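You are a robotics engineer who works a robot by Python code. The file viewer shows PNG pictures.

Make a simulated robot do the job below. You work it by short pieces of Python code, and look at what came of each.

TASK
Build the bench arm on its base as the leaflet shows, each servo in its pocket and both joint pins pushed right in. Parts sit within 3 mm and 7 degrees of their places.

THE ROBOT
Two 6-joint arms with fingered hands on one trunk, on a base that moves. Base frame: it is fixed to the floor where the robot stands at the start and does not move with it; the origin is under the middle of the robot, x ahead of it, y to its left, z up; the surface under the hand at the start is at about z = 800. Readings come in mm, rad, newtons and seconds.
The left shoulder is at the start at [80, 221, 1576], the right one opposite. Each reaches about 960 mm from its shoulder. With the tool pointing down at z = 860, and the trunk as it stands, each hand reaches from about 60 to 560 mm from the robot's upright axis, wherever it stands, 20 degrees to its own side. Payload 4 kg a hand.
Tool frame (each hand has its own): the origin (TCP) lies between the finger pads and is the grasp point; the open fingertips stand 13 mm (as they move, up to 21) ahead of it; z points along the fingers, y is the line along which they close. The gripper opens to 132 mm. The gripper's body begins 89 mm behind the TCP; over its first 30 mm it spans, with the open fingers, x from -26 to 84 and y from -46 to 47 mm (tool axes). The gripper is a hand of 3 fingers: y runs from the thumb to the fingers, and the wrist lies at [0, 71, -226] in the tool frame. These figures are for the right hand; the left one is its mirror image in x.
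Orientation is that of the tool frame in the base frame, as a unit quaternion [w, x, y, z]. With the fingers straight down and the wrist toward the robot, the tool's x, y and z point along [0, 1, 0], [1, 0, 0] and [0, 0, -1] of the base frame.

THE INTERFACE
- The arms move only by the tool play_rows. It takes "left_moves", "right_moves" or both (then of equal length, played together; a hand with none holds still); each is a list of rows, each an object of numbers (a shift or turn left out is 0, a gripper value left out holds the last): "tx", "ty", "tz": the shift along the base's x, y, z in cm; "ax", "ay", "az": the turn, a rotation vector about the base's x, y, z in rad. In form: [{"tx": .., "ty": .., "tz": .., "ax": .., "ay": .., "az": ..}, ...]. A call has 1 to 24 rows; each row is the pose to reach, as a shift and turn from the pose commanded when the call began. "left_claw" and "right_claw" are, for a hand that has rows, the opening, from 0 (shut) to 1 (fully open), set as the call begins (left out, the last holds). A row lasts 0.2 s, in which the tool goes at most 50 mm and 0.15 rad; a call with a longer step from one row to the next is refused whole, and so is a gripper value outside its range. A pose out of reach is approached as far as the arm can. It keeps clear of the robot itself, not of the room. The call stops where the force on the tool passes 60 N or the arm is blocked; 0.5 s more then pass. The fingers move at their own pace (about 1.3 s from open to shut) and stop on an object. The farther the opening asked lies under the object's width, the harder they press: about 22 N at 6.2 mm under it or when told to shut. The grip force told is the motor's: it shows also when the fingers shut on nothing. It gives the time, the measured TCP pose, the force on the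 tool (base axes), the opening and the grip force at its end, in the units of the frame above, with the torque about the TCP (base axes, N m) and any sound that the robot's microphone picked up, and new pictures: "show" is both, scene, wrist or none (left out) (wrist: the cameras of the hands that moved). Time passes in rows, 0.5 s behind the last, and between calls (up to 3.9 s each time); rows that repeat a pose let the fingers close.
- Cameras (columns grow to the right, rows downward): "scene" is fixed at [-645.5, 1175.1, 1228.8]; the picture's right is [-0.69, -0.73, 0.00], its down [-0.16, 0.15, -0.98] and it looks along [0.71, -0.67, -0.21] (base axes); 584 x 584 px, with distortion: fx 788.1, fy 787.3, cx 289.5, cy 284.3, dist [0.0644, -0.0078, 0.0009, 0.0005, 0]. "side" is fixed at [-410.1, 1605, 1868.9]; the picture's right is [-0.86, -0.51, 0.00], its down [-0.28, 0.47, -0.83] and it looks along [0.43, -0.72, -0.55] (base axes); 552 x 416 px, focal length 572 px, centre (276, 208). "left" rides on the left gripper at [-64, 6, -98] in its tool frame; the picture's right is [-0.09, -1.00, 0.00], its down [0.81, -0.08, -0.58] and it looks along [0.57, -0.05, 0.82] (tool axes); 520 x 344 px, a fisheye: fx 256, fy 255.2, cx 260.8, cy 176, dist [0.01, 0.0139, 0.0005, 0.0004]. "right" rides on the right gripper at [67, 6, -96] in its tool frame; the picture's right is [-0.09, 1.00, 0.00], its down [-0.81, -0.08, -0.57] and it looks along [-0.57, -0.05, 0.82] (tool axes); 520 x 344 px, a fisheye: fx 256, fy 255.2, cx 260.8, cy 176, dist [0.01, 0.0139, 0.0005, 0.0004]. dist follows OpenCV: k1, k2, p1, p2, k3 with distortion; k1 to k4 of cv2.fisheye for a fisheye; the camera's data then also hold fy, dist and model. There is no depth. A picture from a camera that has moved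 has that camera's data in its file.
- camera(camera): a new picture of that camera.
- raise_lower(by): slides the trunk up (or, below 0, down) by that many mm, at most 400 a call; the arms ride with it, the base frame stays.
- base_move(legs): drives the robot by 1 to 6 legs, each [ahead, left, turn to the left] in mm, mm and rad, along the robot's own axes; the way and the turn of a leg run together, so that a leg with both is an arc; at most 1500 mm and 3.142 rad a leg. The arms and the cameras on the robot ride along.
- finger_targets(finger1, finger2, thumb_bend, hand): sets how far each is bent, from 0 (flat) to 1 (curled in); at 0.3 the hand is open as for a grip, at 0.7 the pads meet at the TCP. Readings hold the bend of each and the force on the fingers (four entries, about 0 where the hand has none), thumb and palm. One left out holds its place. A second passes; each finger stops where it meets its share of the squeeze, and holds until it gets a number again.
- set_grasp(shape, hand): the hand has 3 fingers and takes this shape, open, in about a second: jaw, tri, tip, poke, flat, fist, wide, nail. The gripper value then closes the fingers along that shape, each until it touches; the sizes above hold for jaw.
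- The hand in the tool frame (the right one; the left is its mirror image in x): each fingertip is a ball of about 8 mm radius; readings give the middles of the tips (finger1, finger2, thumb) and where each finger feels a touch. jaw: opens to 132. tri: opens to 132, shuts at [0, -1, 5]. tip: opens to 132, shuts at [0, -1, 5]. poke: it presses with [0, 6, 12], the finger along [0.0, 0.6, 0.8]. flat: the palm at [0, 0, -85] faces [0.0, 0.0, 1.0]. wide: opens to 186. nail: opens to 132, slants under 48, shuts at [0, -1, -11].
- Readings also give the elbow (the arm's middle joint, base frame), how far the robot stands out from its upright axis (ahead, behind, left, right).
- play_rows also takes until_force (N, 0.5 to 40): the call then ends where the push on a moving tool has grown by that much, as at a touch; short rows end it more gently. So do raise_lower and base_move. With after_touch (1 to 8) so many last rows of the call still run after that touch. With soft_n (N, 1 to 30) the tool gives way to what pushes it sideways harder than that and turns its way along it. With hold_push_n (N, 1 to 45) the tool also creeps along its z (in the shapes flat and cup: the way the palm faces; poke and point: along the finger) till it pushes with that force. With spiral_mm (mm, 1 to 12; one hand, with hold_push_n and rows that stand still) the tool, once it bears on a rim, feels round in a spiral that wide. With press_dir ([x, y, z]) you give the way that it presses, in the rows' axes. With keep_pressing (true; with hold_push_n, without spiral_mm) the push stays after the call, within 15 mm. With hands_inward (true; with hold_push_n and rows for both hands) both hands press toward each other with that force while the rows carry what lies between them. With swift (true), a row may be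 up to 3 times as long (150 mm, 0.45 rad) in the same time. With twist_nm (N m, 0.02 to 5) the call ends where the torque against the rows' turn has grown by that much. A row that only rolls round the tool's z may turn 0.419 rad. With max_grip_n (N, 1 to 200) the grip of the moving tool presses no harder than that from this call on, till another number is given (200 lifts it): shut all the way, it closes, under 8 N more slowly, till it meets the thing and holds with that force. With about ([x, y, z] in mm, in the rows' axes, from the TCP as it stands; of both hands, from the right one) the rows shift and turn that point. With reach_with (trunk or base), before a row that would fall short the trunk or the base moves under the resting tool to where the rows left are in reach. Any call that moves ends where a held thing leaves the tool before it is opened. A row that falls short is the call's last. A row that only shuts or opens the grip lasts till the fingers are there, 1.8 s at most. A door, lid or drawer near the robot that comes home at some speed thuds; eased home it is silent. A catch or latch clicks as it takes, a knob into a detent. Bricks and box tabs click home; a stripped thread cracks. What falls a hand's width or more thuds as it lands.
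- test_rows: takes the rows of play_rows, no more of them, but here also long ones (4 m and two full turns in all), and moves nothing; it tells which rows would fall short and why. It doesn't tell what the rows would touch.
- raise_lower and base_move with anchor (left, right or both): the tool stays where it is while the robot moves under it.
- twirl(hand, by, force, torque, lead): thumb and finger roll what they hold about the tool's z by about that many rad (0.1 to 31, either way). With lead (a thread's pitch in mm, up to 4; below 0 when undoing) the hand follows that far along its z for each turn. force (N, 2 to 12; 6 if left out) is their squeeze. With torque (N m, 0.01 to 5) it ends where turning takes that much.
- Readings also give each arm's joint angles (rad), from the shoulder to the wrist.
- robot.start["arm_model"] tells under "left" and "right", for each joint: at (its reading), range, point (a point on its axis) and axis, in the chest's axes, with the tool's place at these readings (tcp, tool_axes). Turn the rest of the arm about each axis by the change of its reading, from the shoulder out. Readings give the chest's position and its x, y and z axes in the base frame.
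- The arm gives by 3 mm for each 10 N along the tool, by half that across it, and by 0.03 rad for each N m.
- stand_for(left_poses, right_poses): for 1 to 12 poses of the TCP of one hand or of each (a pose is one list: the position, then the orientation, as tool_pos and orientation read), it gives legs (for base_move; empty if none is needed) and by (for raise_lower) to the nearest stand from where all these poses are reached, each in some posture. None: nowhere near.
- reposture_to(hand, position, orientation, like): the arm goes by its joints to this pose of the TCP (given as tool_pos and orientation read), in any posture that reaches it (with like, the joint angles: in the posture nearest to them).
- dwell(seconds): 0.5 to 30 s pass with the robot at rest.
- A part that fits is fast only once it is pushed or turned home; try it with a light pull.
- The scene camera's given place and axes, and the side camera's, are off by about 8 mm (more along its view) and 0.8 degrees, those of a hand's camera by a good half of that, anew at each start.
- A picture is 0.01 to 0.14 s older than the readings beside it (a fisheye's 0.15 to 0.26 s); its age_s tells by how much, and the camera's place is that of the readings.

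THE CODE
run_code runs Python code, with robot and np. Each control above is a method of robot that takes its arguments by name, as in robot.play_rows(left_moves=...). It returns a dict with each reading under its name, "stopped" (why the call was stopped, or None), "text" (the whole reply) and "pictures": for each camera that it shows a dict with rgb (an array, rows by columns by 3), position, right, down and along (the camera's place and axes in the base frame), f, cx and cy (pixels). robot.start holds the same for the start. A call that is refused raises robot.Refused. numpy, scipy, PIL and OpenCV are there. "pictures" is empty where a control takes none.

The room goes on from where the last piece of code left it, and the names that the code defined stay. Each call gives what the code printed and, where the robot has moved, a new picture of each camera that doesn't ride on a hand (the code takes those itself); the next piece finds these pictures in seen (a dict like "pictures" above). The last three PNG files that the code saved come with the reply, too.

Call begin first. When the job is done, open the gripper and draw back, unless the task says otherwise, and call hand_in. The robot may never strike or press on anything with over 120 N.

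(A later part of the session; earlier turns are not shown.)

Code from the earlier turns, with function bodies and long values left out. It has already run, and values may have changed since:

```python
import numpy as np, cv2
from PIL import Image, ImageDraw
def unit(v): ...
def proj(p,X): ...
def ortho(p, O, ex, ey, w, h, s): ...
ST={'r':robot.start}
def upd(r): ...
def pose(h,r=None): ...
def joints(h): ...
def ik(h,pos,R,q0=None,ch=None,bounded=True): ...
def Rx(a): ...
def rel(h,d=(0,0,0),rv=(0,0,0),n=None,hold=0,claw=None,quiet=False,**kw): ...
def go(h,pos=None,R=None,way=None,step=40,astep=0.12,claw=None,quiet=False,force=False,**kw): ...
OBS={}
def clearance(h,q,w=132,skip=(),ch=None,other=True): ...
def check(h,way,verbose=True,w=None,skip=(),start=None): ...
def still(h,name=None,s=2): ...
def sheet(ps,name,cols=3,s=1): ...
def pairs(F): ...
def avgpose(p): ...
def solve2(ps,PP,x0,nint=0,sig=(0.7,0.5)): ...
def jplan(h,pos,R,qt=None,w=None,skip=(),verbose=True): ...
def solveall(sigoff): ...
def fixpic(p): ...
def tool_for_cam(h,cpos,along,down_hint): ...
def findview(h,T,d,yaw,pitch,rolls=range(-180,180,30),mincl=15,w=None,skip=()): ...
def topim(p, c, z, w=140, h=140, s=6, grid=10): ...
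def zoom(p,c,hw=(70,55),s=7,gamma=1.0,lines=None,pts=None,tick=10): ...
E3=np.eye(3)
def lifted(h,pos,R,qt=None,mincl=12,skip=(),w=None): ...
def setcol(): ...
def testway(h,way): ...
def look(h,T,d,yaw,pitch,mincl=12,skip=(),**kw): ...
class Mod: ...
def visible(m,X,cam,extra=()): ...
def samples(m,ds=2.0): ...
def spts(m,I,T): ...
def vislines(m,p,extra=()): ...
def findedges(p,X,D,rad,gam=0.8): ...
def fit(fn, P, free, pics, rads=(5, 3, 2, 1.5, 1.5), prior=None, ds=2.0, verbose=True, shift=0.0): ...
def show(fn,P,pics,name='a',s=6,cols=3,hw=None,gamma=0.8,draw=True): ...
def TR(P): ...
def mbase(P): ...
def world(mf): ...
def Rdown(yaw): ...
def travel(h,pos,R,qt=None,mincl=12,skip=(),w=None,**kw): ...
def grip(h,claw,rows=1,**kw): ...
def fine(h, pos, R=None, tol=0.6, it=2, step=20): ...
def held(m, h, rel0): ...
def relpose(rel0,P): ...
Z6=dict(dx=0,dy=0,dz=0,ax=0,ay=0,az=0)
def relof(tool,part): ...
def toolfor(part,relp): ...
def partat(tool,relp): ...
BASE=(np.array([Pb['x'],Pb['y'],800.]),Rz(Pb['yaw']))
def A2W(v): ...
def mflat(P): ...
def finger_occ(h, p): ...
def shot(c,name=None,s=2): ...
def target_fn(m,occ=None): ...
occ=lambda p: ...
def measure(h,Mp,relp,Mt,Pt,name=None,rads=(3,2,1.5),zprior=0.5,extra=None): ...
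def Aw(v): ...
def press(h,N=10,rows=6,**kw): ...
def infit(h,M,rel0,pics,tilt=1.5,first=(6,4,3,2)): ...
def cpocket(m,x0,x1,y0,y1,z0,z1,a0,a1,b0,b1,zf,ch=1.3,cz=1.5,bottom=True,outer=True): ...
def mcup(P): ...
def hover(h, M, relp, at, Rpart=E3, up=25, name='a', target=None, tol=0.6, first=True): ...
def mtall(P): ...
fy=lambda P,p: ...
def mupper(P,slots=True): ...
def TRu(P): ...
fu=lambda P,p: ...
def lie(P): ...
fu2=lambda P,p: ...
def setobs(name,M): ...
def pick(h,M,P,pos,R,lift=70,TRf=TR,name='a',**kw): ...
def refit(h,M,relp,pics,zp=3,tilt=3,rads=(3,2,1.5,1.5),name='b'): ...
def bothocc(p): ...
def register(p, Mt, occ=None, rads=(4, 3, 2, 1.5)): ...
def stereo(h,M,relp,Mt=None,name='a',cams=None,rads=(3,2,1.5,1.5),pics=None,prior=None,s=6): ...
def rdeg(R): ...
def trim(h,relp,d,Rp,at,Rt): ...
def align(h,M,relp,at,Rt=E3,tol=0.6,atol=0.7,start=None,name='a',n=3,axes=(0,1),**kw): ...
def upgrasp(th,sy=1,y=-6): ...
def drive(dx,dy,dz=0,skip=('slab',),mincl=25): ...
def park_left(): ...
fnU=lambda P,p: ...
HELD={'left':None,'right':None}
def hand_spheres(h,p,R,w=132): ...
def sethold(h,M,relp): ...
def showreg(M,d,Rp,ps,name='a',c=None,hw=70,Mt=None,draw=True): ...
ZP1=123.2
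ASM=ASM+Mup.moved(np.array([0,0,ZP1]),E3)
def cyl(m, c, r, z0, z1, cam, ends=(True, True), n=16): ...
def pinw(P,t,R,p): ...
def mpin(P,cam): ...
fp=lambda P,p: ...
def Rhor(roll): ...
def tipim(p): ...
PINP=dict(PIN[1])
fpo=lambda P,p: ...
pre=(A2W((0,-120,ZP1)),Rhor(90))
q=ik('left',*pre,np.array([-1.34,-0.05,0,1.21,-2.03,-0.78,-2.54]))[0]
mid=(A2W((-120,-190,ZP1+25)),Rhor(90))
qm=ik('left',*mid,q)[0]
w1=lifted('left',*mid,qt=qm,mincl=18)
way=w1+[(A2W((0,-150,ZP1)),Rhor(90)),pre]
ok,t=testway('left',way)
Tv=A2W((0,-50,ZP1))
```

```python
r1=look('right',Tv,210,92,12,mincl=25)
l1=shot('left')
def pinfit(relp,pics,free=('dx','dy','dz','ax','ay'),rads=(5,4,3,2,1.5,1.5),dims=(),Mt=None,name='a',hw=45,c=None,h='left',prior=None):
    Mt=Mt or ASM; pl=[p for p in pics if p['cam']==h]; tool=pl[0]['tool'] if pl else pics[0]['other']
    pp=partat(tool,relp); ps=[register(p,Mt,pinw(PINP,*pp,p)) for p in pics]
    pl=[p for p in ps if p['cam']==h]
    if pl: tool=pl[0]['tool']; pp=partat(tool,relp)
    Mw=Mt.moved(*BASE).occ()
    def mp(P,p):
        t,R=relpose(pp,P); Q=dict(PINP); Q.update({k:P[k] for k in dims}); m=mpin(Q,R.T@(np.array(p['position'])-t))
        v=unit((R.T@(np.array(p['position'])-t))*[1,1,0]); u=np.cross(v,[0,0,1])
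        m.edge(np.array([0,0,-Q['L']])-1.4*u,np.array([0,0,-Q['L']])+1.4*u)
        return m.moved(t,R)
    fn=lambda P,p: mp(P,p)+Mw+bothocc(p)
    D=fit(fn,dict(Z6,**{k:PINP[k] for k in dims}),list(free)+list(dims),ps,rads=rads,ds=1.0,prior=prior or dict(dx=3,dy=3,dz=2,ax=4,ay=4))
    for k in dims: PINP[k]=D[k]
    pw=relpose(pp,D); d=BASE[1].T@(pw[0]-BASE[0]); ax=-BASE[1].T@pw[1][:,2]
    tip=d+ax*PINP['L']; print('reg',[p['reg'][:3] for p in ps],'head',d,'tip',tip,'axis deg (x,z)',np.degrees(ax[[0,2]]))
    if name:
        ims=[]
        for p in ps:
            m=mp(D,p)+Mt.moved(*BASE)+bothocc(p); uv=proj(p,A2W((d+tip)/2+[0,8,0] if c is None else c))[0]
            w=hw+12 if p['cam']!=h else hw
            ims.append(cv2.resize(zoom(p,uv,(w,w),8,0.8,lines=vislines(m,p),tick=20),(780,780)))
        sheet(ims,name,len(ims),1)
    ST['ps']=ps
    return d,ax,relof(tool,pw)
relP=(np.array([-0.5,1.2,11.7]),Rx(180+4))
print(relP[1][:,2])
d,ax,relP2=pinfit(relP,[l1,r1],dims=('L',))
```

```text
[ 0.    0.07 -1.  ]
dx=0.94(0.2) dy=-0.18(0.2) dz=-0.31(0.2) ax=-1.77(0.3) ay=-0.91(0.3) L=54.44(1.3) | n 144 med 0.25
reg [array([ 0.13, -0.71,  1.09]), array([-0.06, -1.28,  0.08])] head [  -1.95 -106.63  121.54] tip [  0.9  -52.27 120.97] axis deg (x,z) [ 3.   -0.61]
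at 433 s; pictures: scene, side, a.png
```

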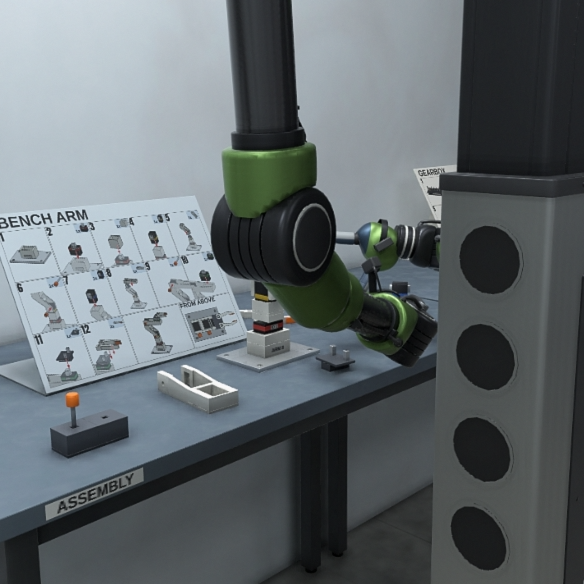

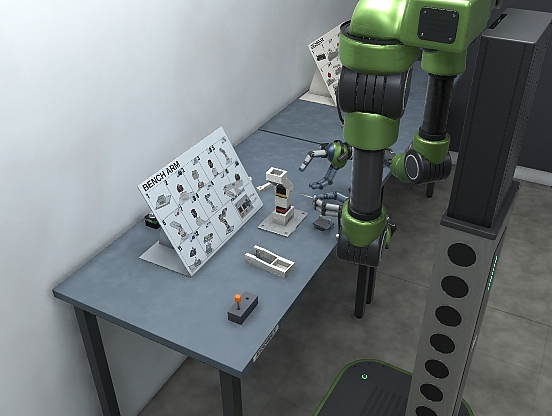

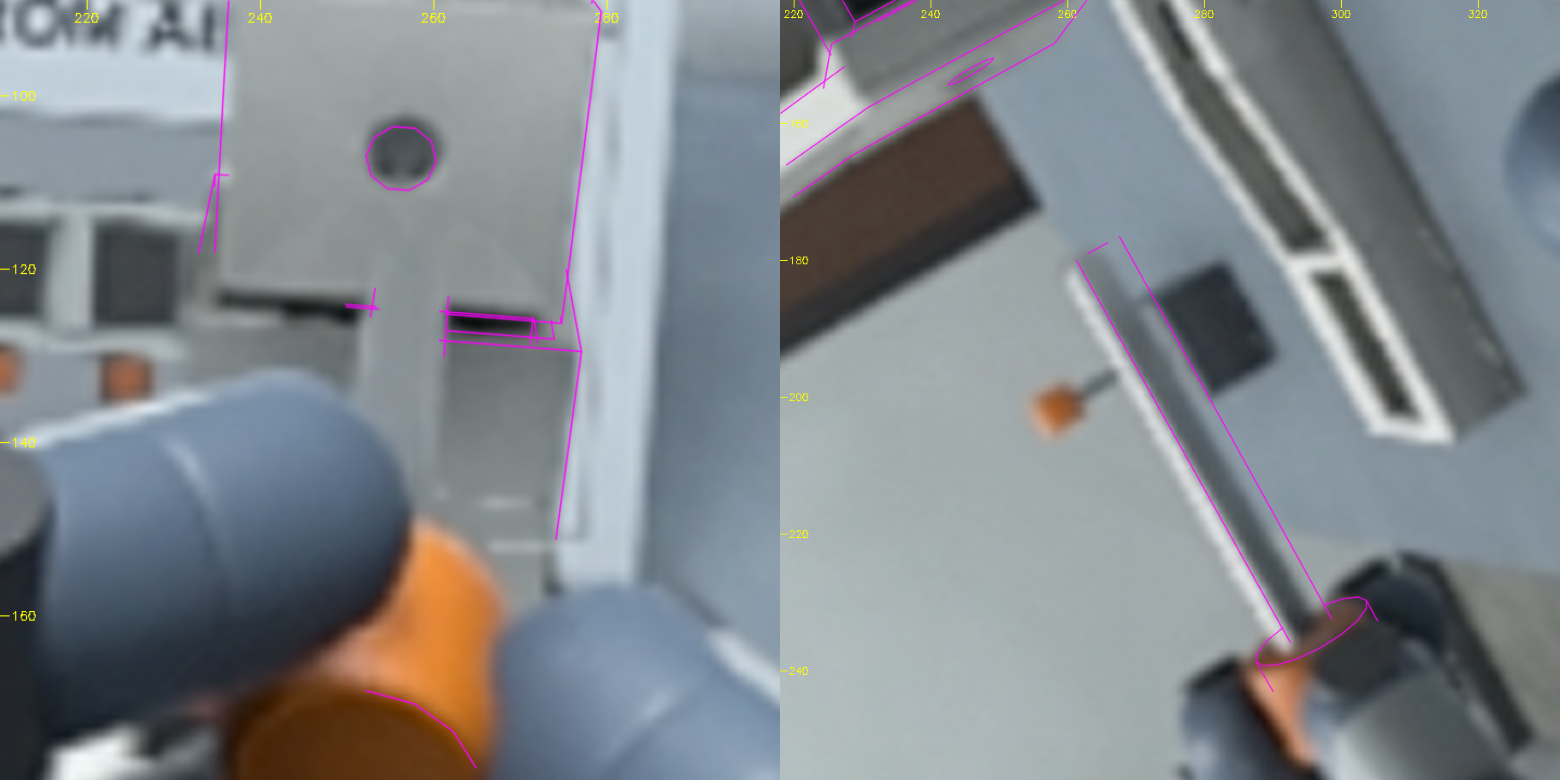

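```python
def aview(p,ax,val,c,size,s=14,gamma=0.9,grid=2,lab=10,contrast=None,marks=()):
    # picture of the plane (assembly axis ax = val); c, size along the two other axes (first to the right, second up)
    i,j=[(1,2),(0,2),(0,1)][ax]; O=np.zeros(3); O[ax]=val; O[i]=c[0]-size[0]/2; O[j]=c[1]+size[1]/2
    im=ortho(p,A2W(O),Aw(E3[i]),-Aw(E3[j]),size[0],size[1],s).astype(float)
    if contrast: im=np.clip((im-contrast[0])/(contrast[1]-contrast[0]),0,1)*255
    im=np.ascontiguousarray((255*(im/255)**gamma).astype(np.uint8)); H,W=im.shape[:2]
    for u in np.arange(np.ceil(O[i]/grid)*grid,O[i]+size[0],grid):
        x=int(round((u-O[i])*s)); big=abs(u/lab-round(u/lab))<1e-6; cv2.line(im,(x,0),(x,14 if big else 6),(255,255,0),1); cv2.line(im,(x,H-1),(x,H-(14 if big else 6)),(255,255,0),1)
        if big: cv2.putText(im,str(int(round(u))),(x-12,28),0,0.45,(255,255,0),1)
    for v in np.arange(np.ceil((O[j]-size[1])/grid)*grid,O[j],grid):
        y=int(round((O[j]-v)*s)); big=abs(v/lab-round(v/lab))<1e-6; cv2.line(im,(0,y),(14 if big else 6,y),(255,255,0),1); cv2.line(im,(W-1,y),(W-(14 if big else 6),y),(255,255,0),1)
        if big: cv2.putText(im,str(int(round(v))),(16,y+4),0,0.45,(255,255,0),1)
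    for a,b in marks:
        f=lambda q:(int(round((q[0]-O[i])*s)),int(round((O[j]-q[1])*s)))
        cv2.line(im,f(a),f(b),(255,0,255),1,cv2.LINE_AA)
    return im
lp,rp=ST['ps']
A1=aview(rp,0,0,(-70,ZP1),(110,34),14,marks=[((-125,ZP1+3),(-15,ZP1+3)),((-125,ZP1-3),(-15,ZP1-3))])
A2=aview(lp,2,122.5,(0,-65),(30,70),14,contrast=(60,200),marks=[((-3,-100),(-3,-30)),((3,-100),(3,-30))])
A3=aview(lp,1,-26.1,(0,ZP1),(44,44),16,contrast=(40,200),marks=[((-8,ZP1),(8,ZP1)),((0,ZP1-8),(0,ZP1+8))])
Image.fromarray(A1).save('a.png'); sheet([A2,A3],'b',2,1)
```

```text
at 433 s; pictures: a.png, b.png
```

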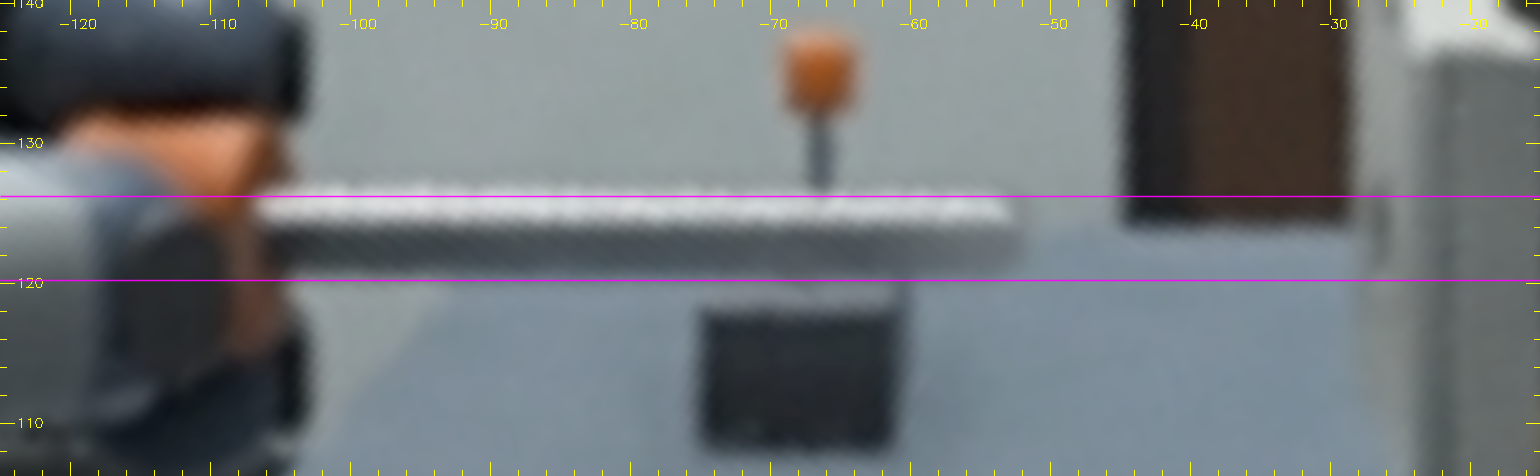

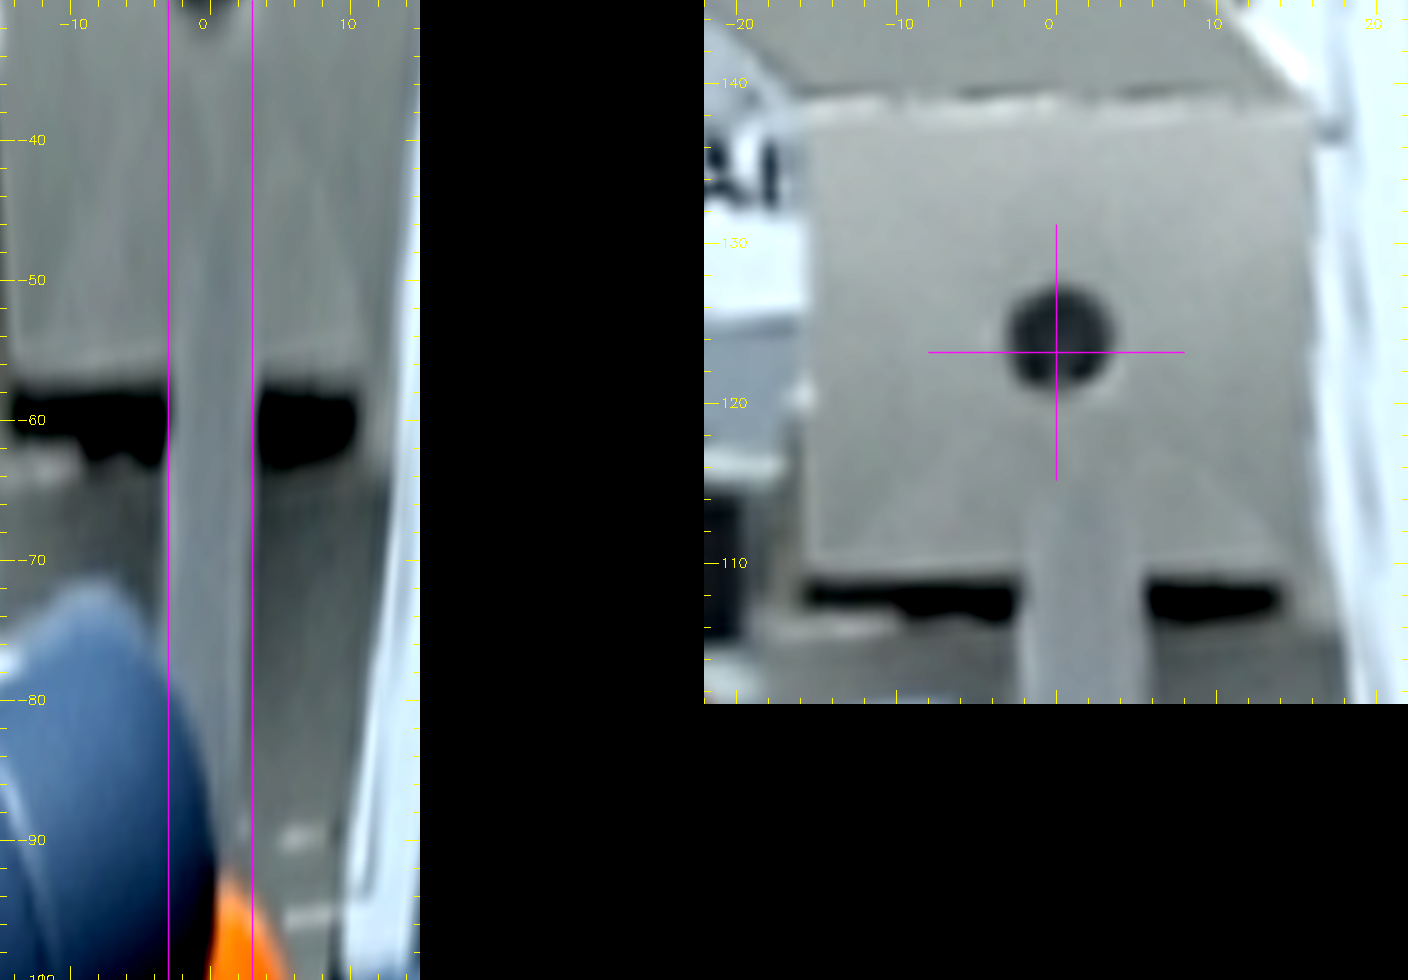

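```python
def pinmove(head,tip,tip_to,h='left'):
    ax=unit(np.array(tip,float)-head); rv=np.cross(ax,[0,1,0]); tool=[p for p in ST['ps'] if p['cam']==h][0]['tool']
    ab=A2W(tip)-tool[0]
    return rel(h,Aw(np.array(tip_to,float)-tip),Aw(rv),n=max(2,int(np.linalg.norm(np.array(tip_to,float)-tip)/6)),about=[float(v) for v in ab])
def pinlook(X0,Z0,yface=-26.1,Mt=None,yc=-55,cams=('left','right')):
    Mt=Mt or ASM; upd(robot.dwell(seconds=0.6)); ps=[shot(c) for c in cams]
    oc=Mod(); tp,tR=pose('left'); oc.B=[(tp+tR@np.array([0,0,35.]),tR,np.array([7,7,36.]))]
    ps=[register(p,Mt,oc) for p in ps]; ST['ps']=ps; lp=ps[0]
    A2=aview(lp,2,Z0,(X0,yc+5),(30,60),14,contrast=(40,210),marks=[((X0-3,-100),(X0-3,-20)),((X0+3,-100),(X0+3,-20))])
    A3=aview(lp,1,yface,(X0,Z0),(44,44),18,contrast=(40,210),marks=[((X0-8,Z0),(X0+8,Z0)),((X0,Z0-8),(X0,Z0+8))])
    im=np.zeros((840+(476 if len(ps)>1 else 0),1400,3),np.uint8); im[:840,:420]=A2[:840,:420]; im[:792,460:460+792]=A3[:792,:792]
    if len(ps)>1:
        A1=aview(ps[1],0,X0,(yc,Z0),(100,34),14,marks=[((-125,Z0+3),(-10,Z0+3)),((-125,Z0-3),(-10,Z0-3))]); im[840:]=A1[:476,:1400]
    Image.fromarray(im).save('a.png'); print([p['reg'][:3] for p in ps])
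pinmove(np.array([-1.95,-106.6,123.7]),np.array([0.6,-52,123.3]),(0.25,-31.5,124))
pinlook(0.25,124); print({k:round(v) for k,v in clearance('left',joints('left'),10).items() if v<60})
```

```text
left p [261.9 278.9 923.7] z [1.   0.08 0.01] y [-0.08  1.    0.  ] F [0.6, 0.7, 0.1] T [0.03, -0.01, 0.05] w 8.3 gf 22.1 q [-1.326, -0.009, 0.0, 1.148, -2.026, -0.817, -2.532] stop None
  >> left joints allow a turn about the tool's z of: [0.175, -1.047]
[array([-0.47,  0.47,  1.31]), array([ 0.1 , -1.25,  0.3 ])]
{'base': 7, 'slab': 29, 'fork': 5, 'strut': 5}
at 434 s; pictures: scene, side, a.png
```

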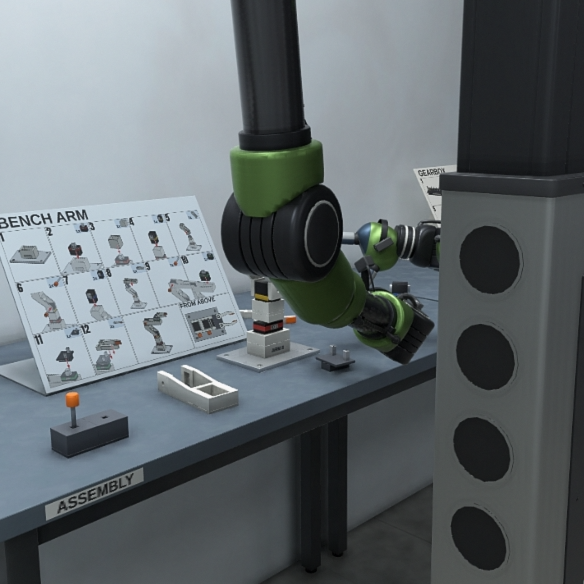

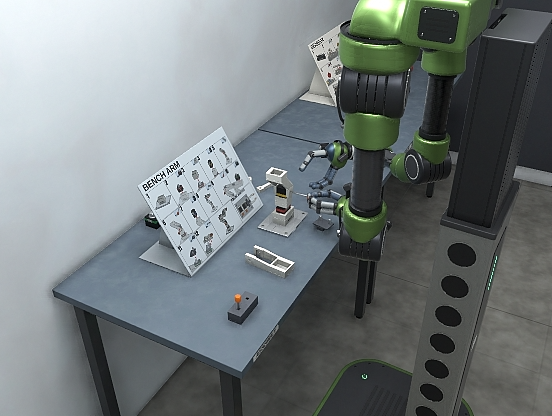

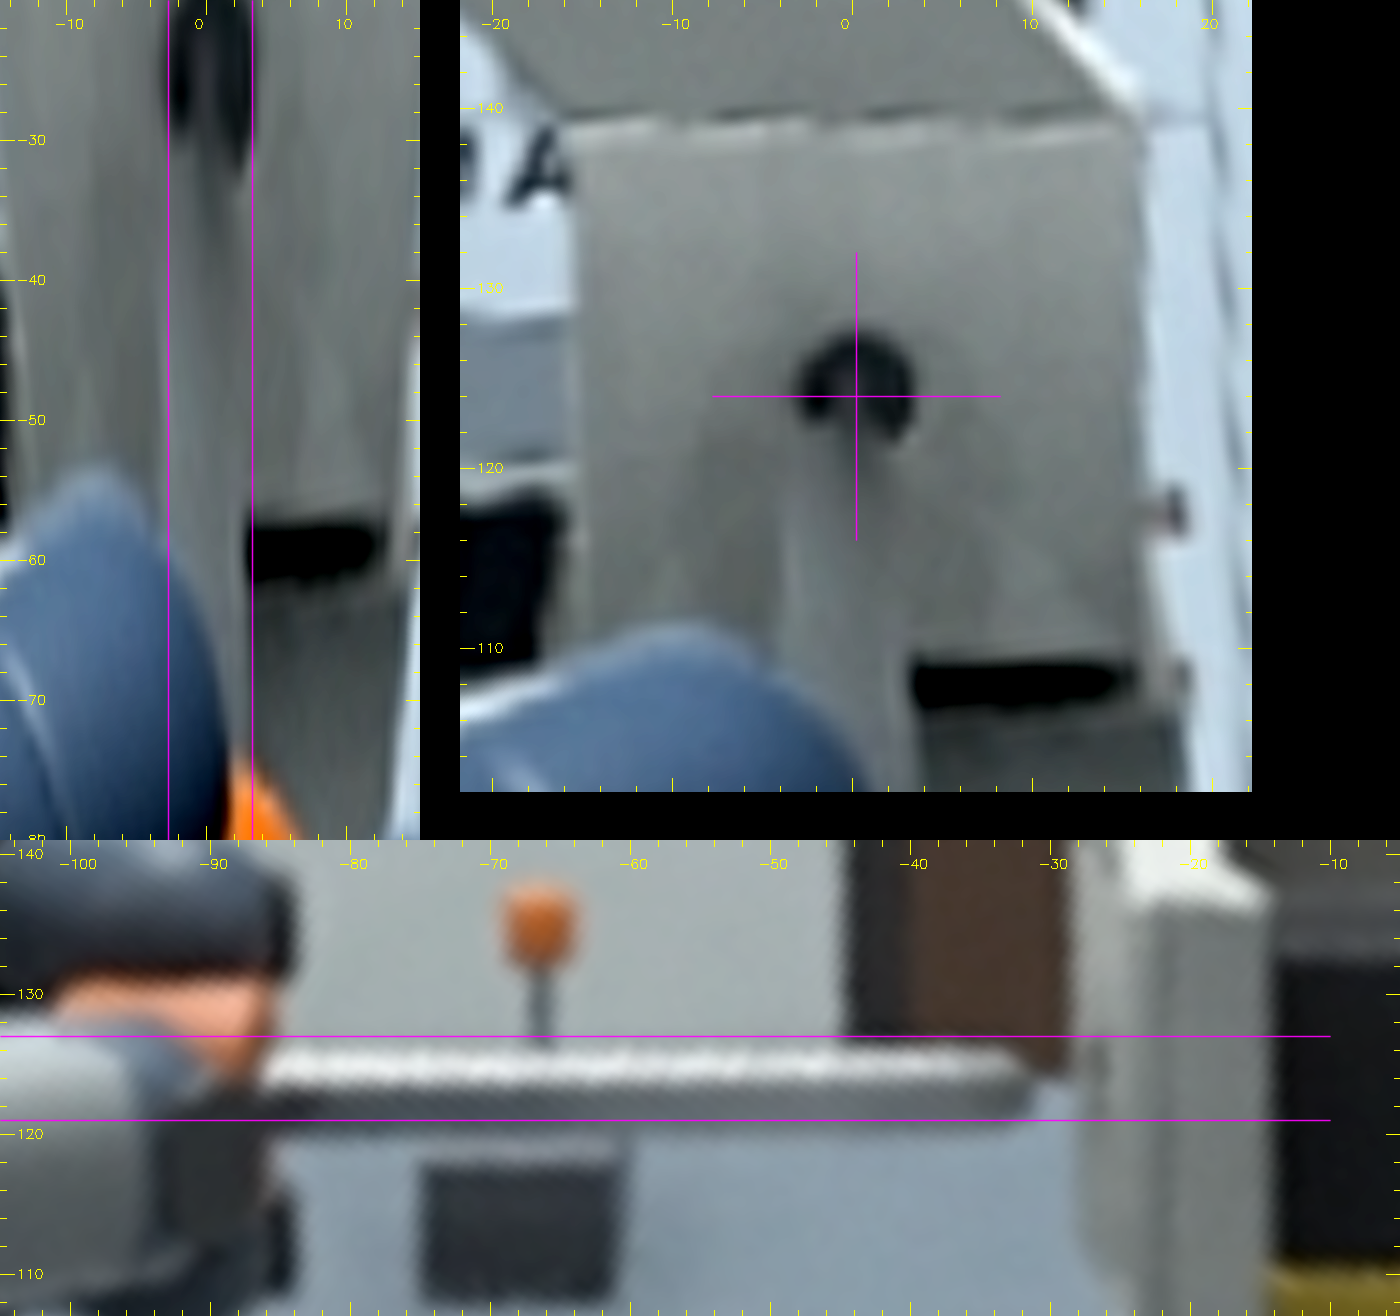

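```python
rel('left',Aw((0.5,2,0.8)),quiet=True)
r=rel('left',Aw((0,22,0)),n=14,until_force=4)
pinlook(0.25,124,yc=-45); print(ST['r']['left_mean force'],{k:round(v) for k,v in clearance('left',joints('left'),10).items() if v<70})
```

```text
left p [285.3 277.9 925.3] z [1.   0.09 0.01] y [-0.09  1.    0.01] F [0.2, -0.9, 0.3] T [0.01, -0.02, 0.02] w 8.5 gf 22.0 q [-1.258, 0.005, 0.0, 1.136, -2.08, -0.759, -2.496] stop None
  >> left joints allow a turn about the tool's z of: [0.175, -1.047]
[array([-0.57,  0.71,  1.3 ]), array([ 0.04, -1.23,  0.17])]
[0.18, -0.03, -0.12] {'base': -12, 'gplate': 57, 'slab': 28, 'fork': -14, 'box': 60, 'strut': -3, 'other': 49}
at 439 s; pictures: scene, side, a.png
```

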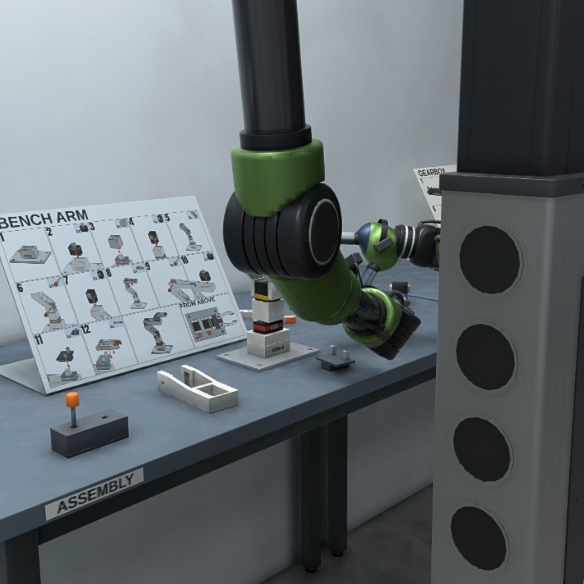

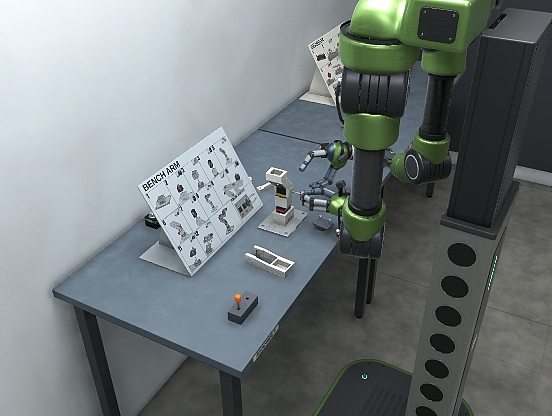

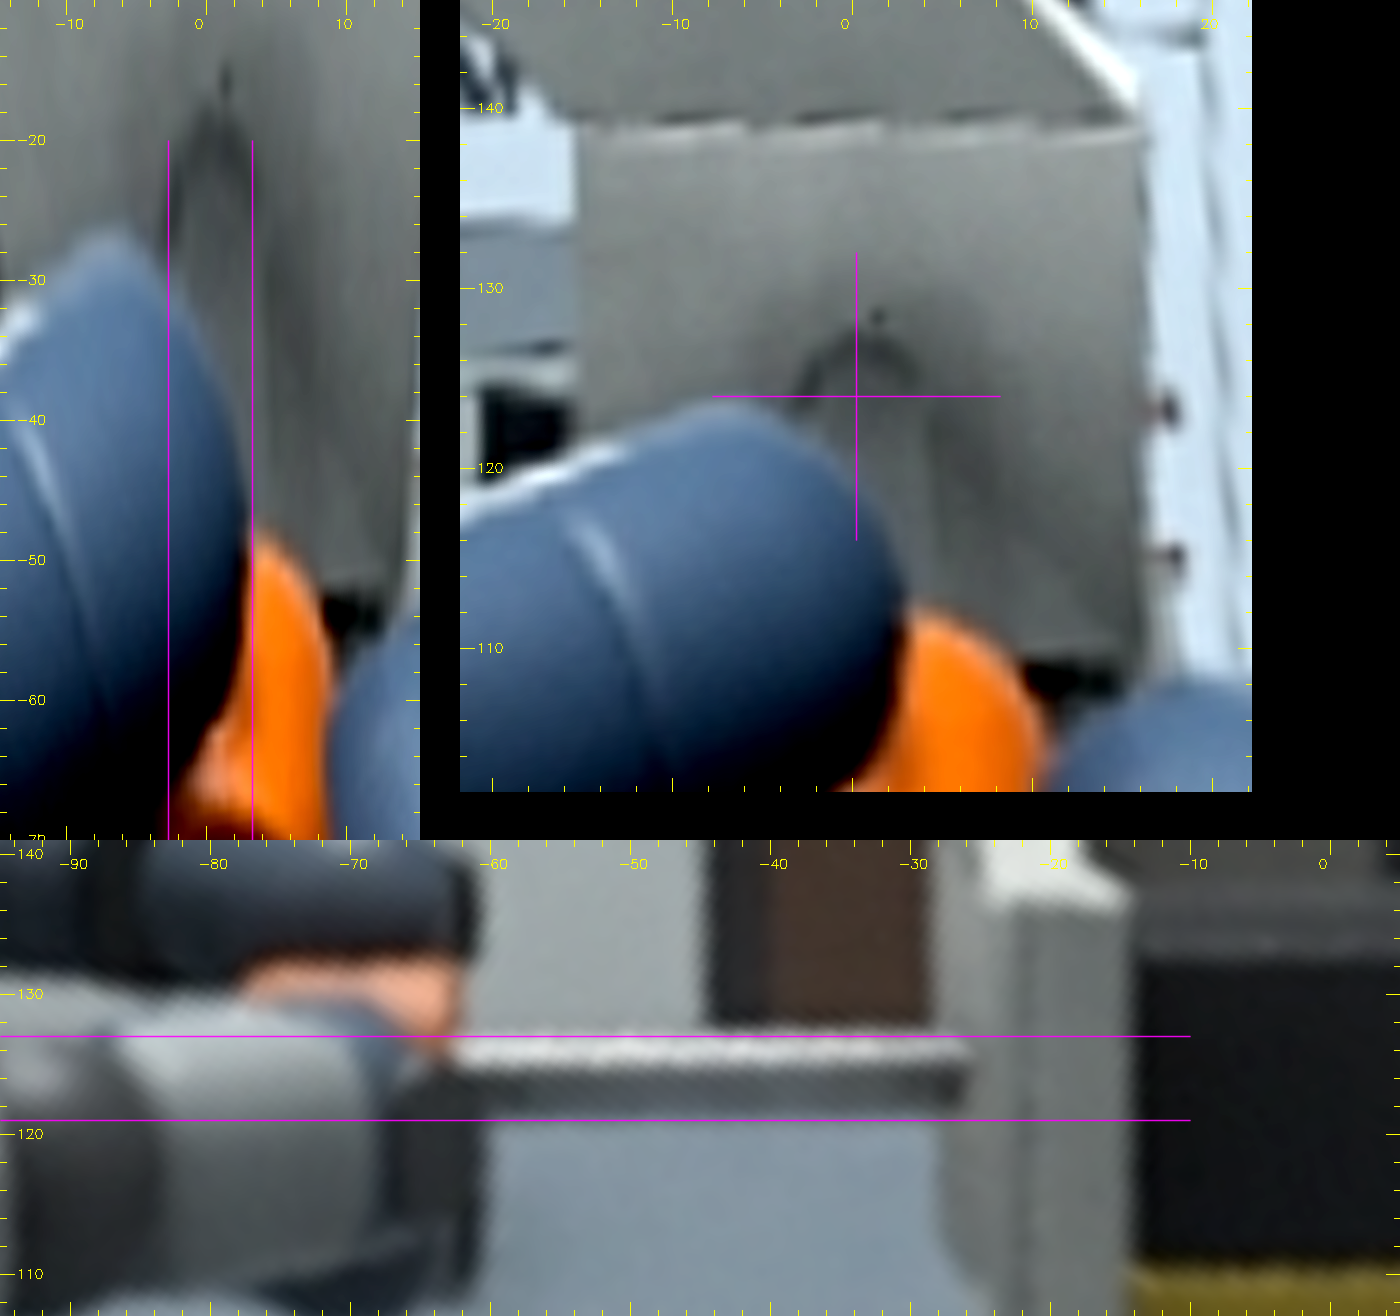

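```python
rel('right',Aw((30,0,5)),quiet=True)
r=rel('left',Aw((-0.3,37,-0.3)),n=20,until_force=6)
pinlook(0.25,124,yc=-15); print(ST['r']['left_mean force'],ST['r']['left_fingertips'])
```

```text
left p [319.4 280.3 923.9] z [1.   0.09 0.  ] y [-0.09  1.    0.01] F [-3.5, 0.3, 0.2] T [0.04, 0.02, -0.01] w 8.6 gf 21.5 q [-1.159, 0.037, 0.0, 1.1, -2.182, -0.684, -2.416] stop None
  >> left joints allow a turn about the tool's z of: [0.175, -1.047]
[array([-0.53,  0.6 ,  0.94]), array([-0.35, -2.38,  0.85])]
[-3.62, -0.04, 0.56] [[-12.2, 9.3, 4.0], [12.0, 7.7, 3.7], [0.0, -11.3, 1.8]]
at 445 s; pictures: scene, side, a.png
```

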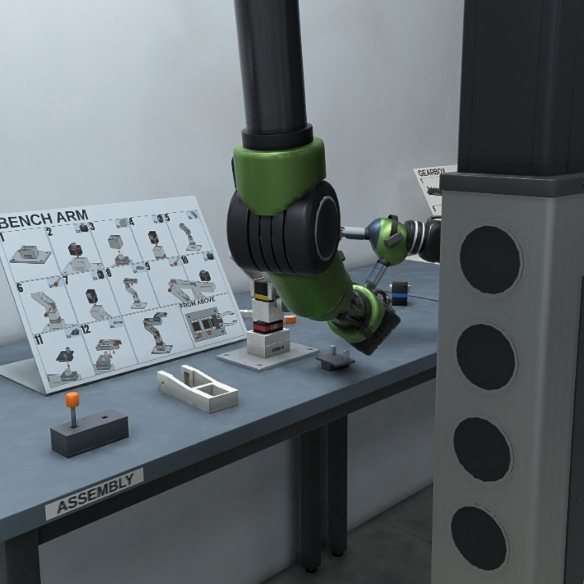

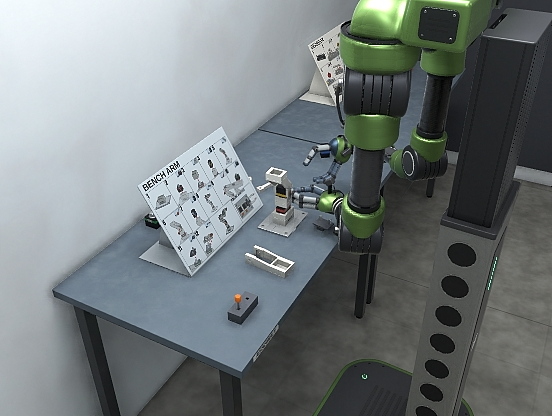

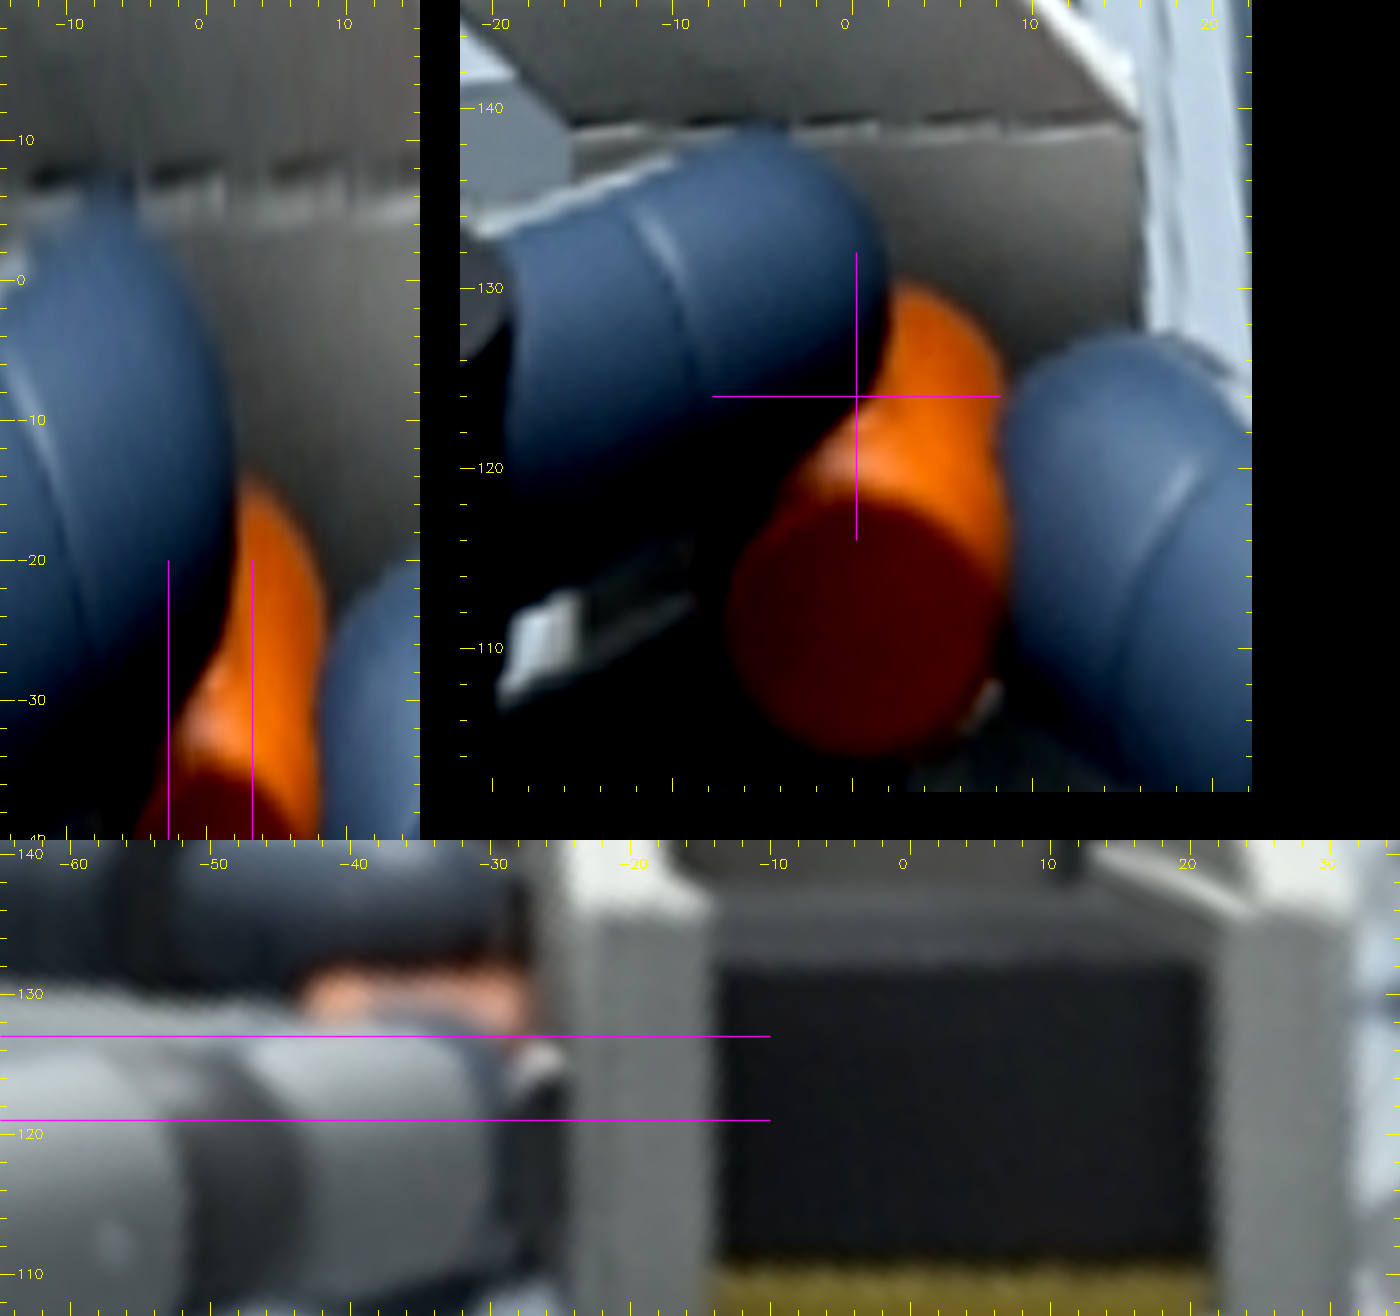

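```python
HELD['left']=None
rel('left',Aw((0,-1,0)),quiet=True)
grip('left',0.25,4)
rel('left',Aw((0,-26,0)),n=4,quiet=True)
r=grip('left',0.0,8); th=np.array(r['left_fingertips'][2])
pinlook(0.25,124,yc=-25)
tool=ST['ps'][0]['tool']; tw=BASE[1].T@(tool[0]+tool[1]@np.array([0,-9,3.5])-BASE[0]); print('thumb at',tw)
rel('left',Aw((0.25-tw[0],0,124-tw[2])),n=2)
```

```text
left p [322.4 280.3 922. ] z [1.   0.08 0.01] y [-0.08  1.    0.01] F [0.8, 0.2, 0.6] T [-0.03, 0.02, 0.0] w 33.5 gf 0.1 q [-1.157, 0.038, 0.0, 1.098, -2.183, -0.684, -2.414] stop None
  tips [[-11.8, 24.9, 5.3], [12.3, 24.9, 5.7], [0.1, -25.2, 3.9]] ff [0.0, 0.0, 0.0, 0.0, 0.1, 0.0]
  >> left joints allow a turn about the tool's z of: [0.175, -1.047]
left p [296.3 280.  923.5] z [1.   0.08 0.01] y [-0.08  1.    0.01] F [-0.4, -0.2, 0.3] T [-0.01, -0.02, -0.01] w 0.1 gf 21.7 q [-1.23, 0.014, 0.0, 1.124, -2.108, -0.738, -2.473] stop None
  tips [[-11.8, 1.5, 4.1], [11.3, 3.2, 3.4], [0.8, -1.1, 2.2]] ff [0.0, 0.0, 0.0, 0.0, 0.1, 0.1]
  >> left joints allow a turn about the tool's z of: [0.175, -1.047]
[array([1.02, 1.59, 0.7 ]), array([-0.49, -2.33,  0.63])]
thumb at [ 11.77 -60.91 122.96]
left p [294.4 289.8 925.1] z [1.   0.09 0.01] y [-0.09  1.    0.  ] F [0.3, 0.4, -0.7] T [-0.05, -0.02, -0.02] w 0.1 gf 21.4 q [-1.22, -0.019, 0.0, 1.166, -2.11, -0.726, -2.477] stop None
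  >> left joints allow a turn about the tool's z of: [0.175, -1.222]
at 456 s; pictures: scene, side, a.png
```

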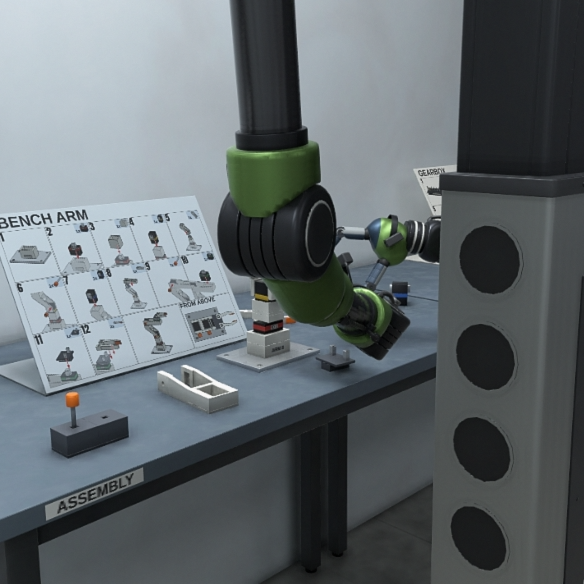

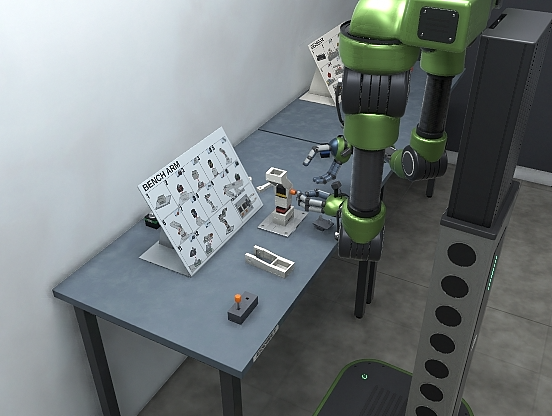

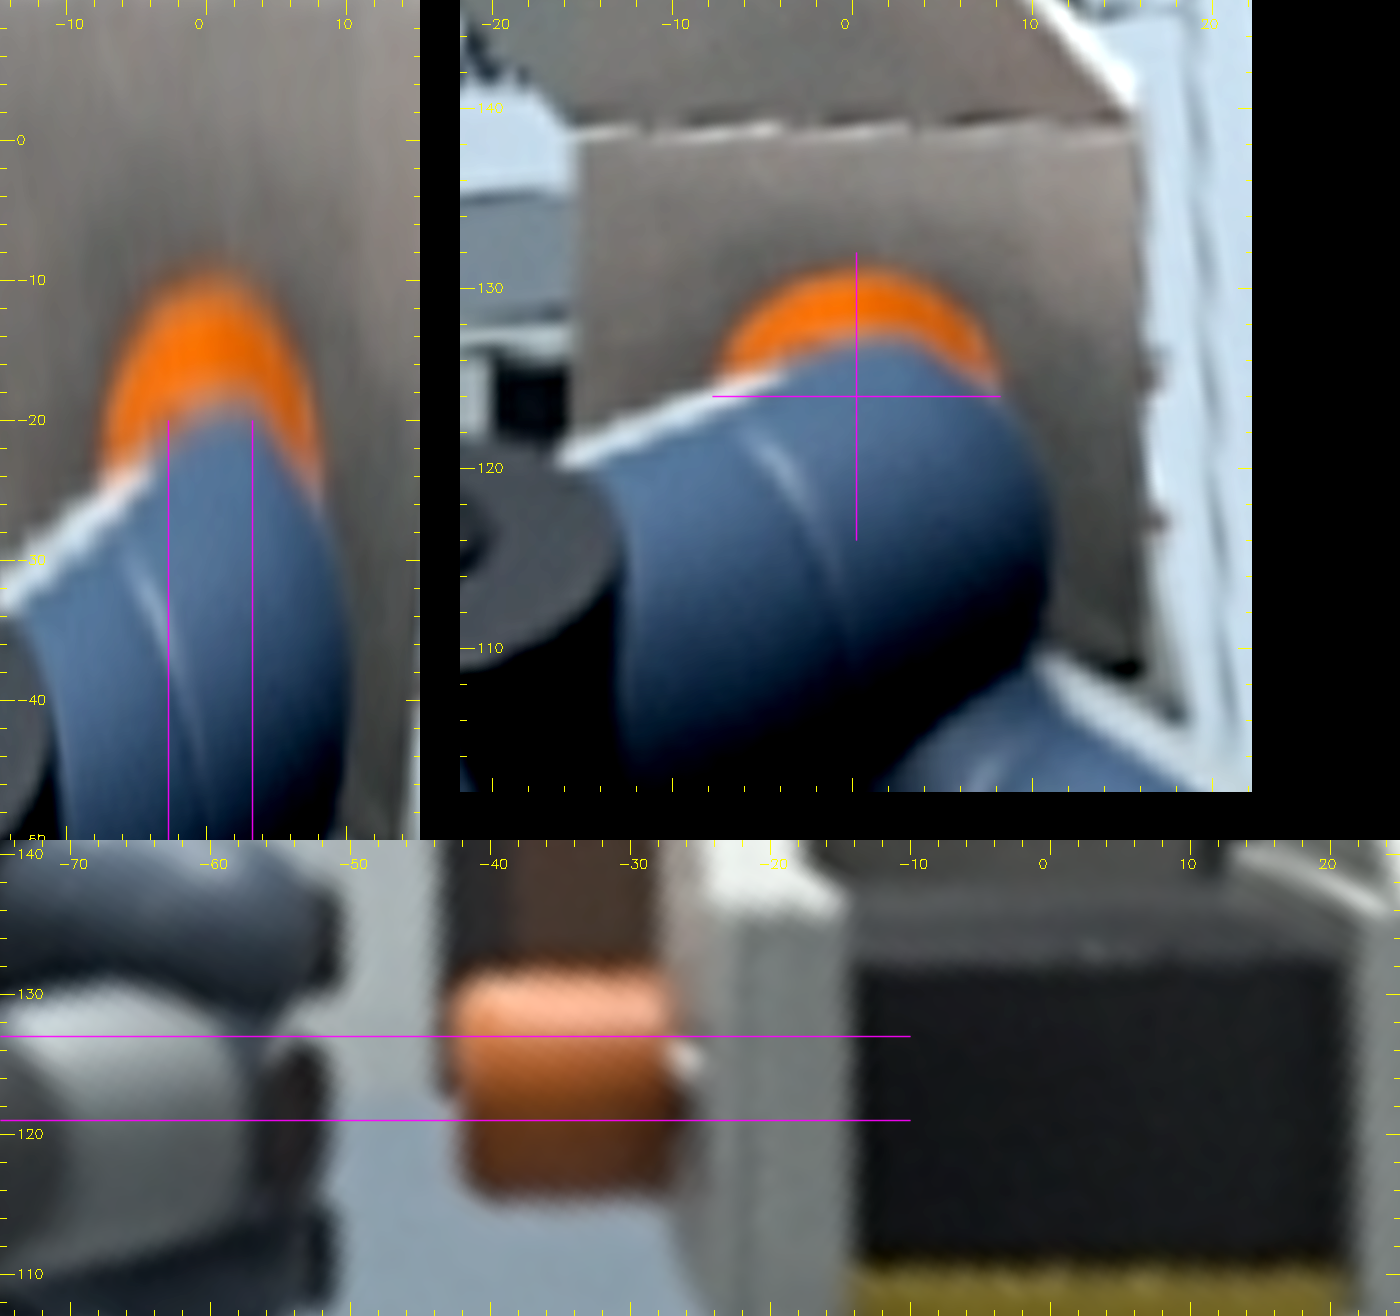

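```python
lp=register(still('left'),ASM); tool=lp['tool']; tw=BASE[1].T@(tool[0]+tool[1]@np.array([0,-0.5,3])-BASE[0]); print('pusher at',tw)
rel('left',Aw((0.25-tw[0],3,124-tw[2])),n=2,quiet=True)
r=rel('left',Aw((0,16,0)),n=12,until_force=5)
if 'snap' not in r['text'] and 'click' not in r['text']: r=press('left',11,rows=10,press_dir=[float(v) for v in Aw((0,1,0))])
pinlook(0.25,124,yc=-25)
```

```text
pusher at [ -8.15 -61.83 124.4 ]
left p [305.7 283.8 925.6] z [1.   0.09 0.01] y [-0.09  1.    0.01] F [-0.5, 0.5, 0.4] T [0.0, 0.03, 0.0] w 0.1 gf 18.5 q [-1.196, 0.012, 0.0, 1.131, -2.136, -0.71, -2.454] stop stopped in row 9 (left hand): the force on the tool changed by as much as was asked; the commanded pose now lies on the row's line, as far along as the tool got
  >> left joints allow a turn about the tool's z of: [0.175, -1.047]
  >> stopped in row 9 (left hand): the force on the tool changed by as much as was asked; the commanded pose now lies on the row's line, as far along as the tool got
left p [308.1 284.8 924.5] z [1.   0.09 0.01] y [-0.09  1.    0.01] F [-9.0, -0.3, 1.8] T [0.0, -0.05, 0.05] w 0.1 gf 21.7 q [-1.189, 0.016, 0.0, 1.122, -2.149, -0.707, -2.443] stop None
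  mean [-8.59, 0.86, 1.76]
  >> left joints allow a turn about the tool's z of: [0.175, -1.047]
[array([1.07, 1.14, 1.25]), array([ 0.4 , -2.13,  0.92])]
at 466 s; pictures: scene, side, a.png
```

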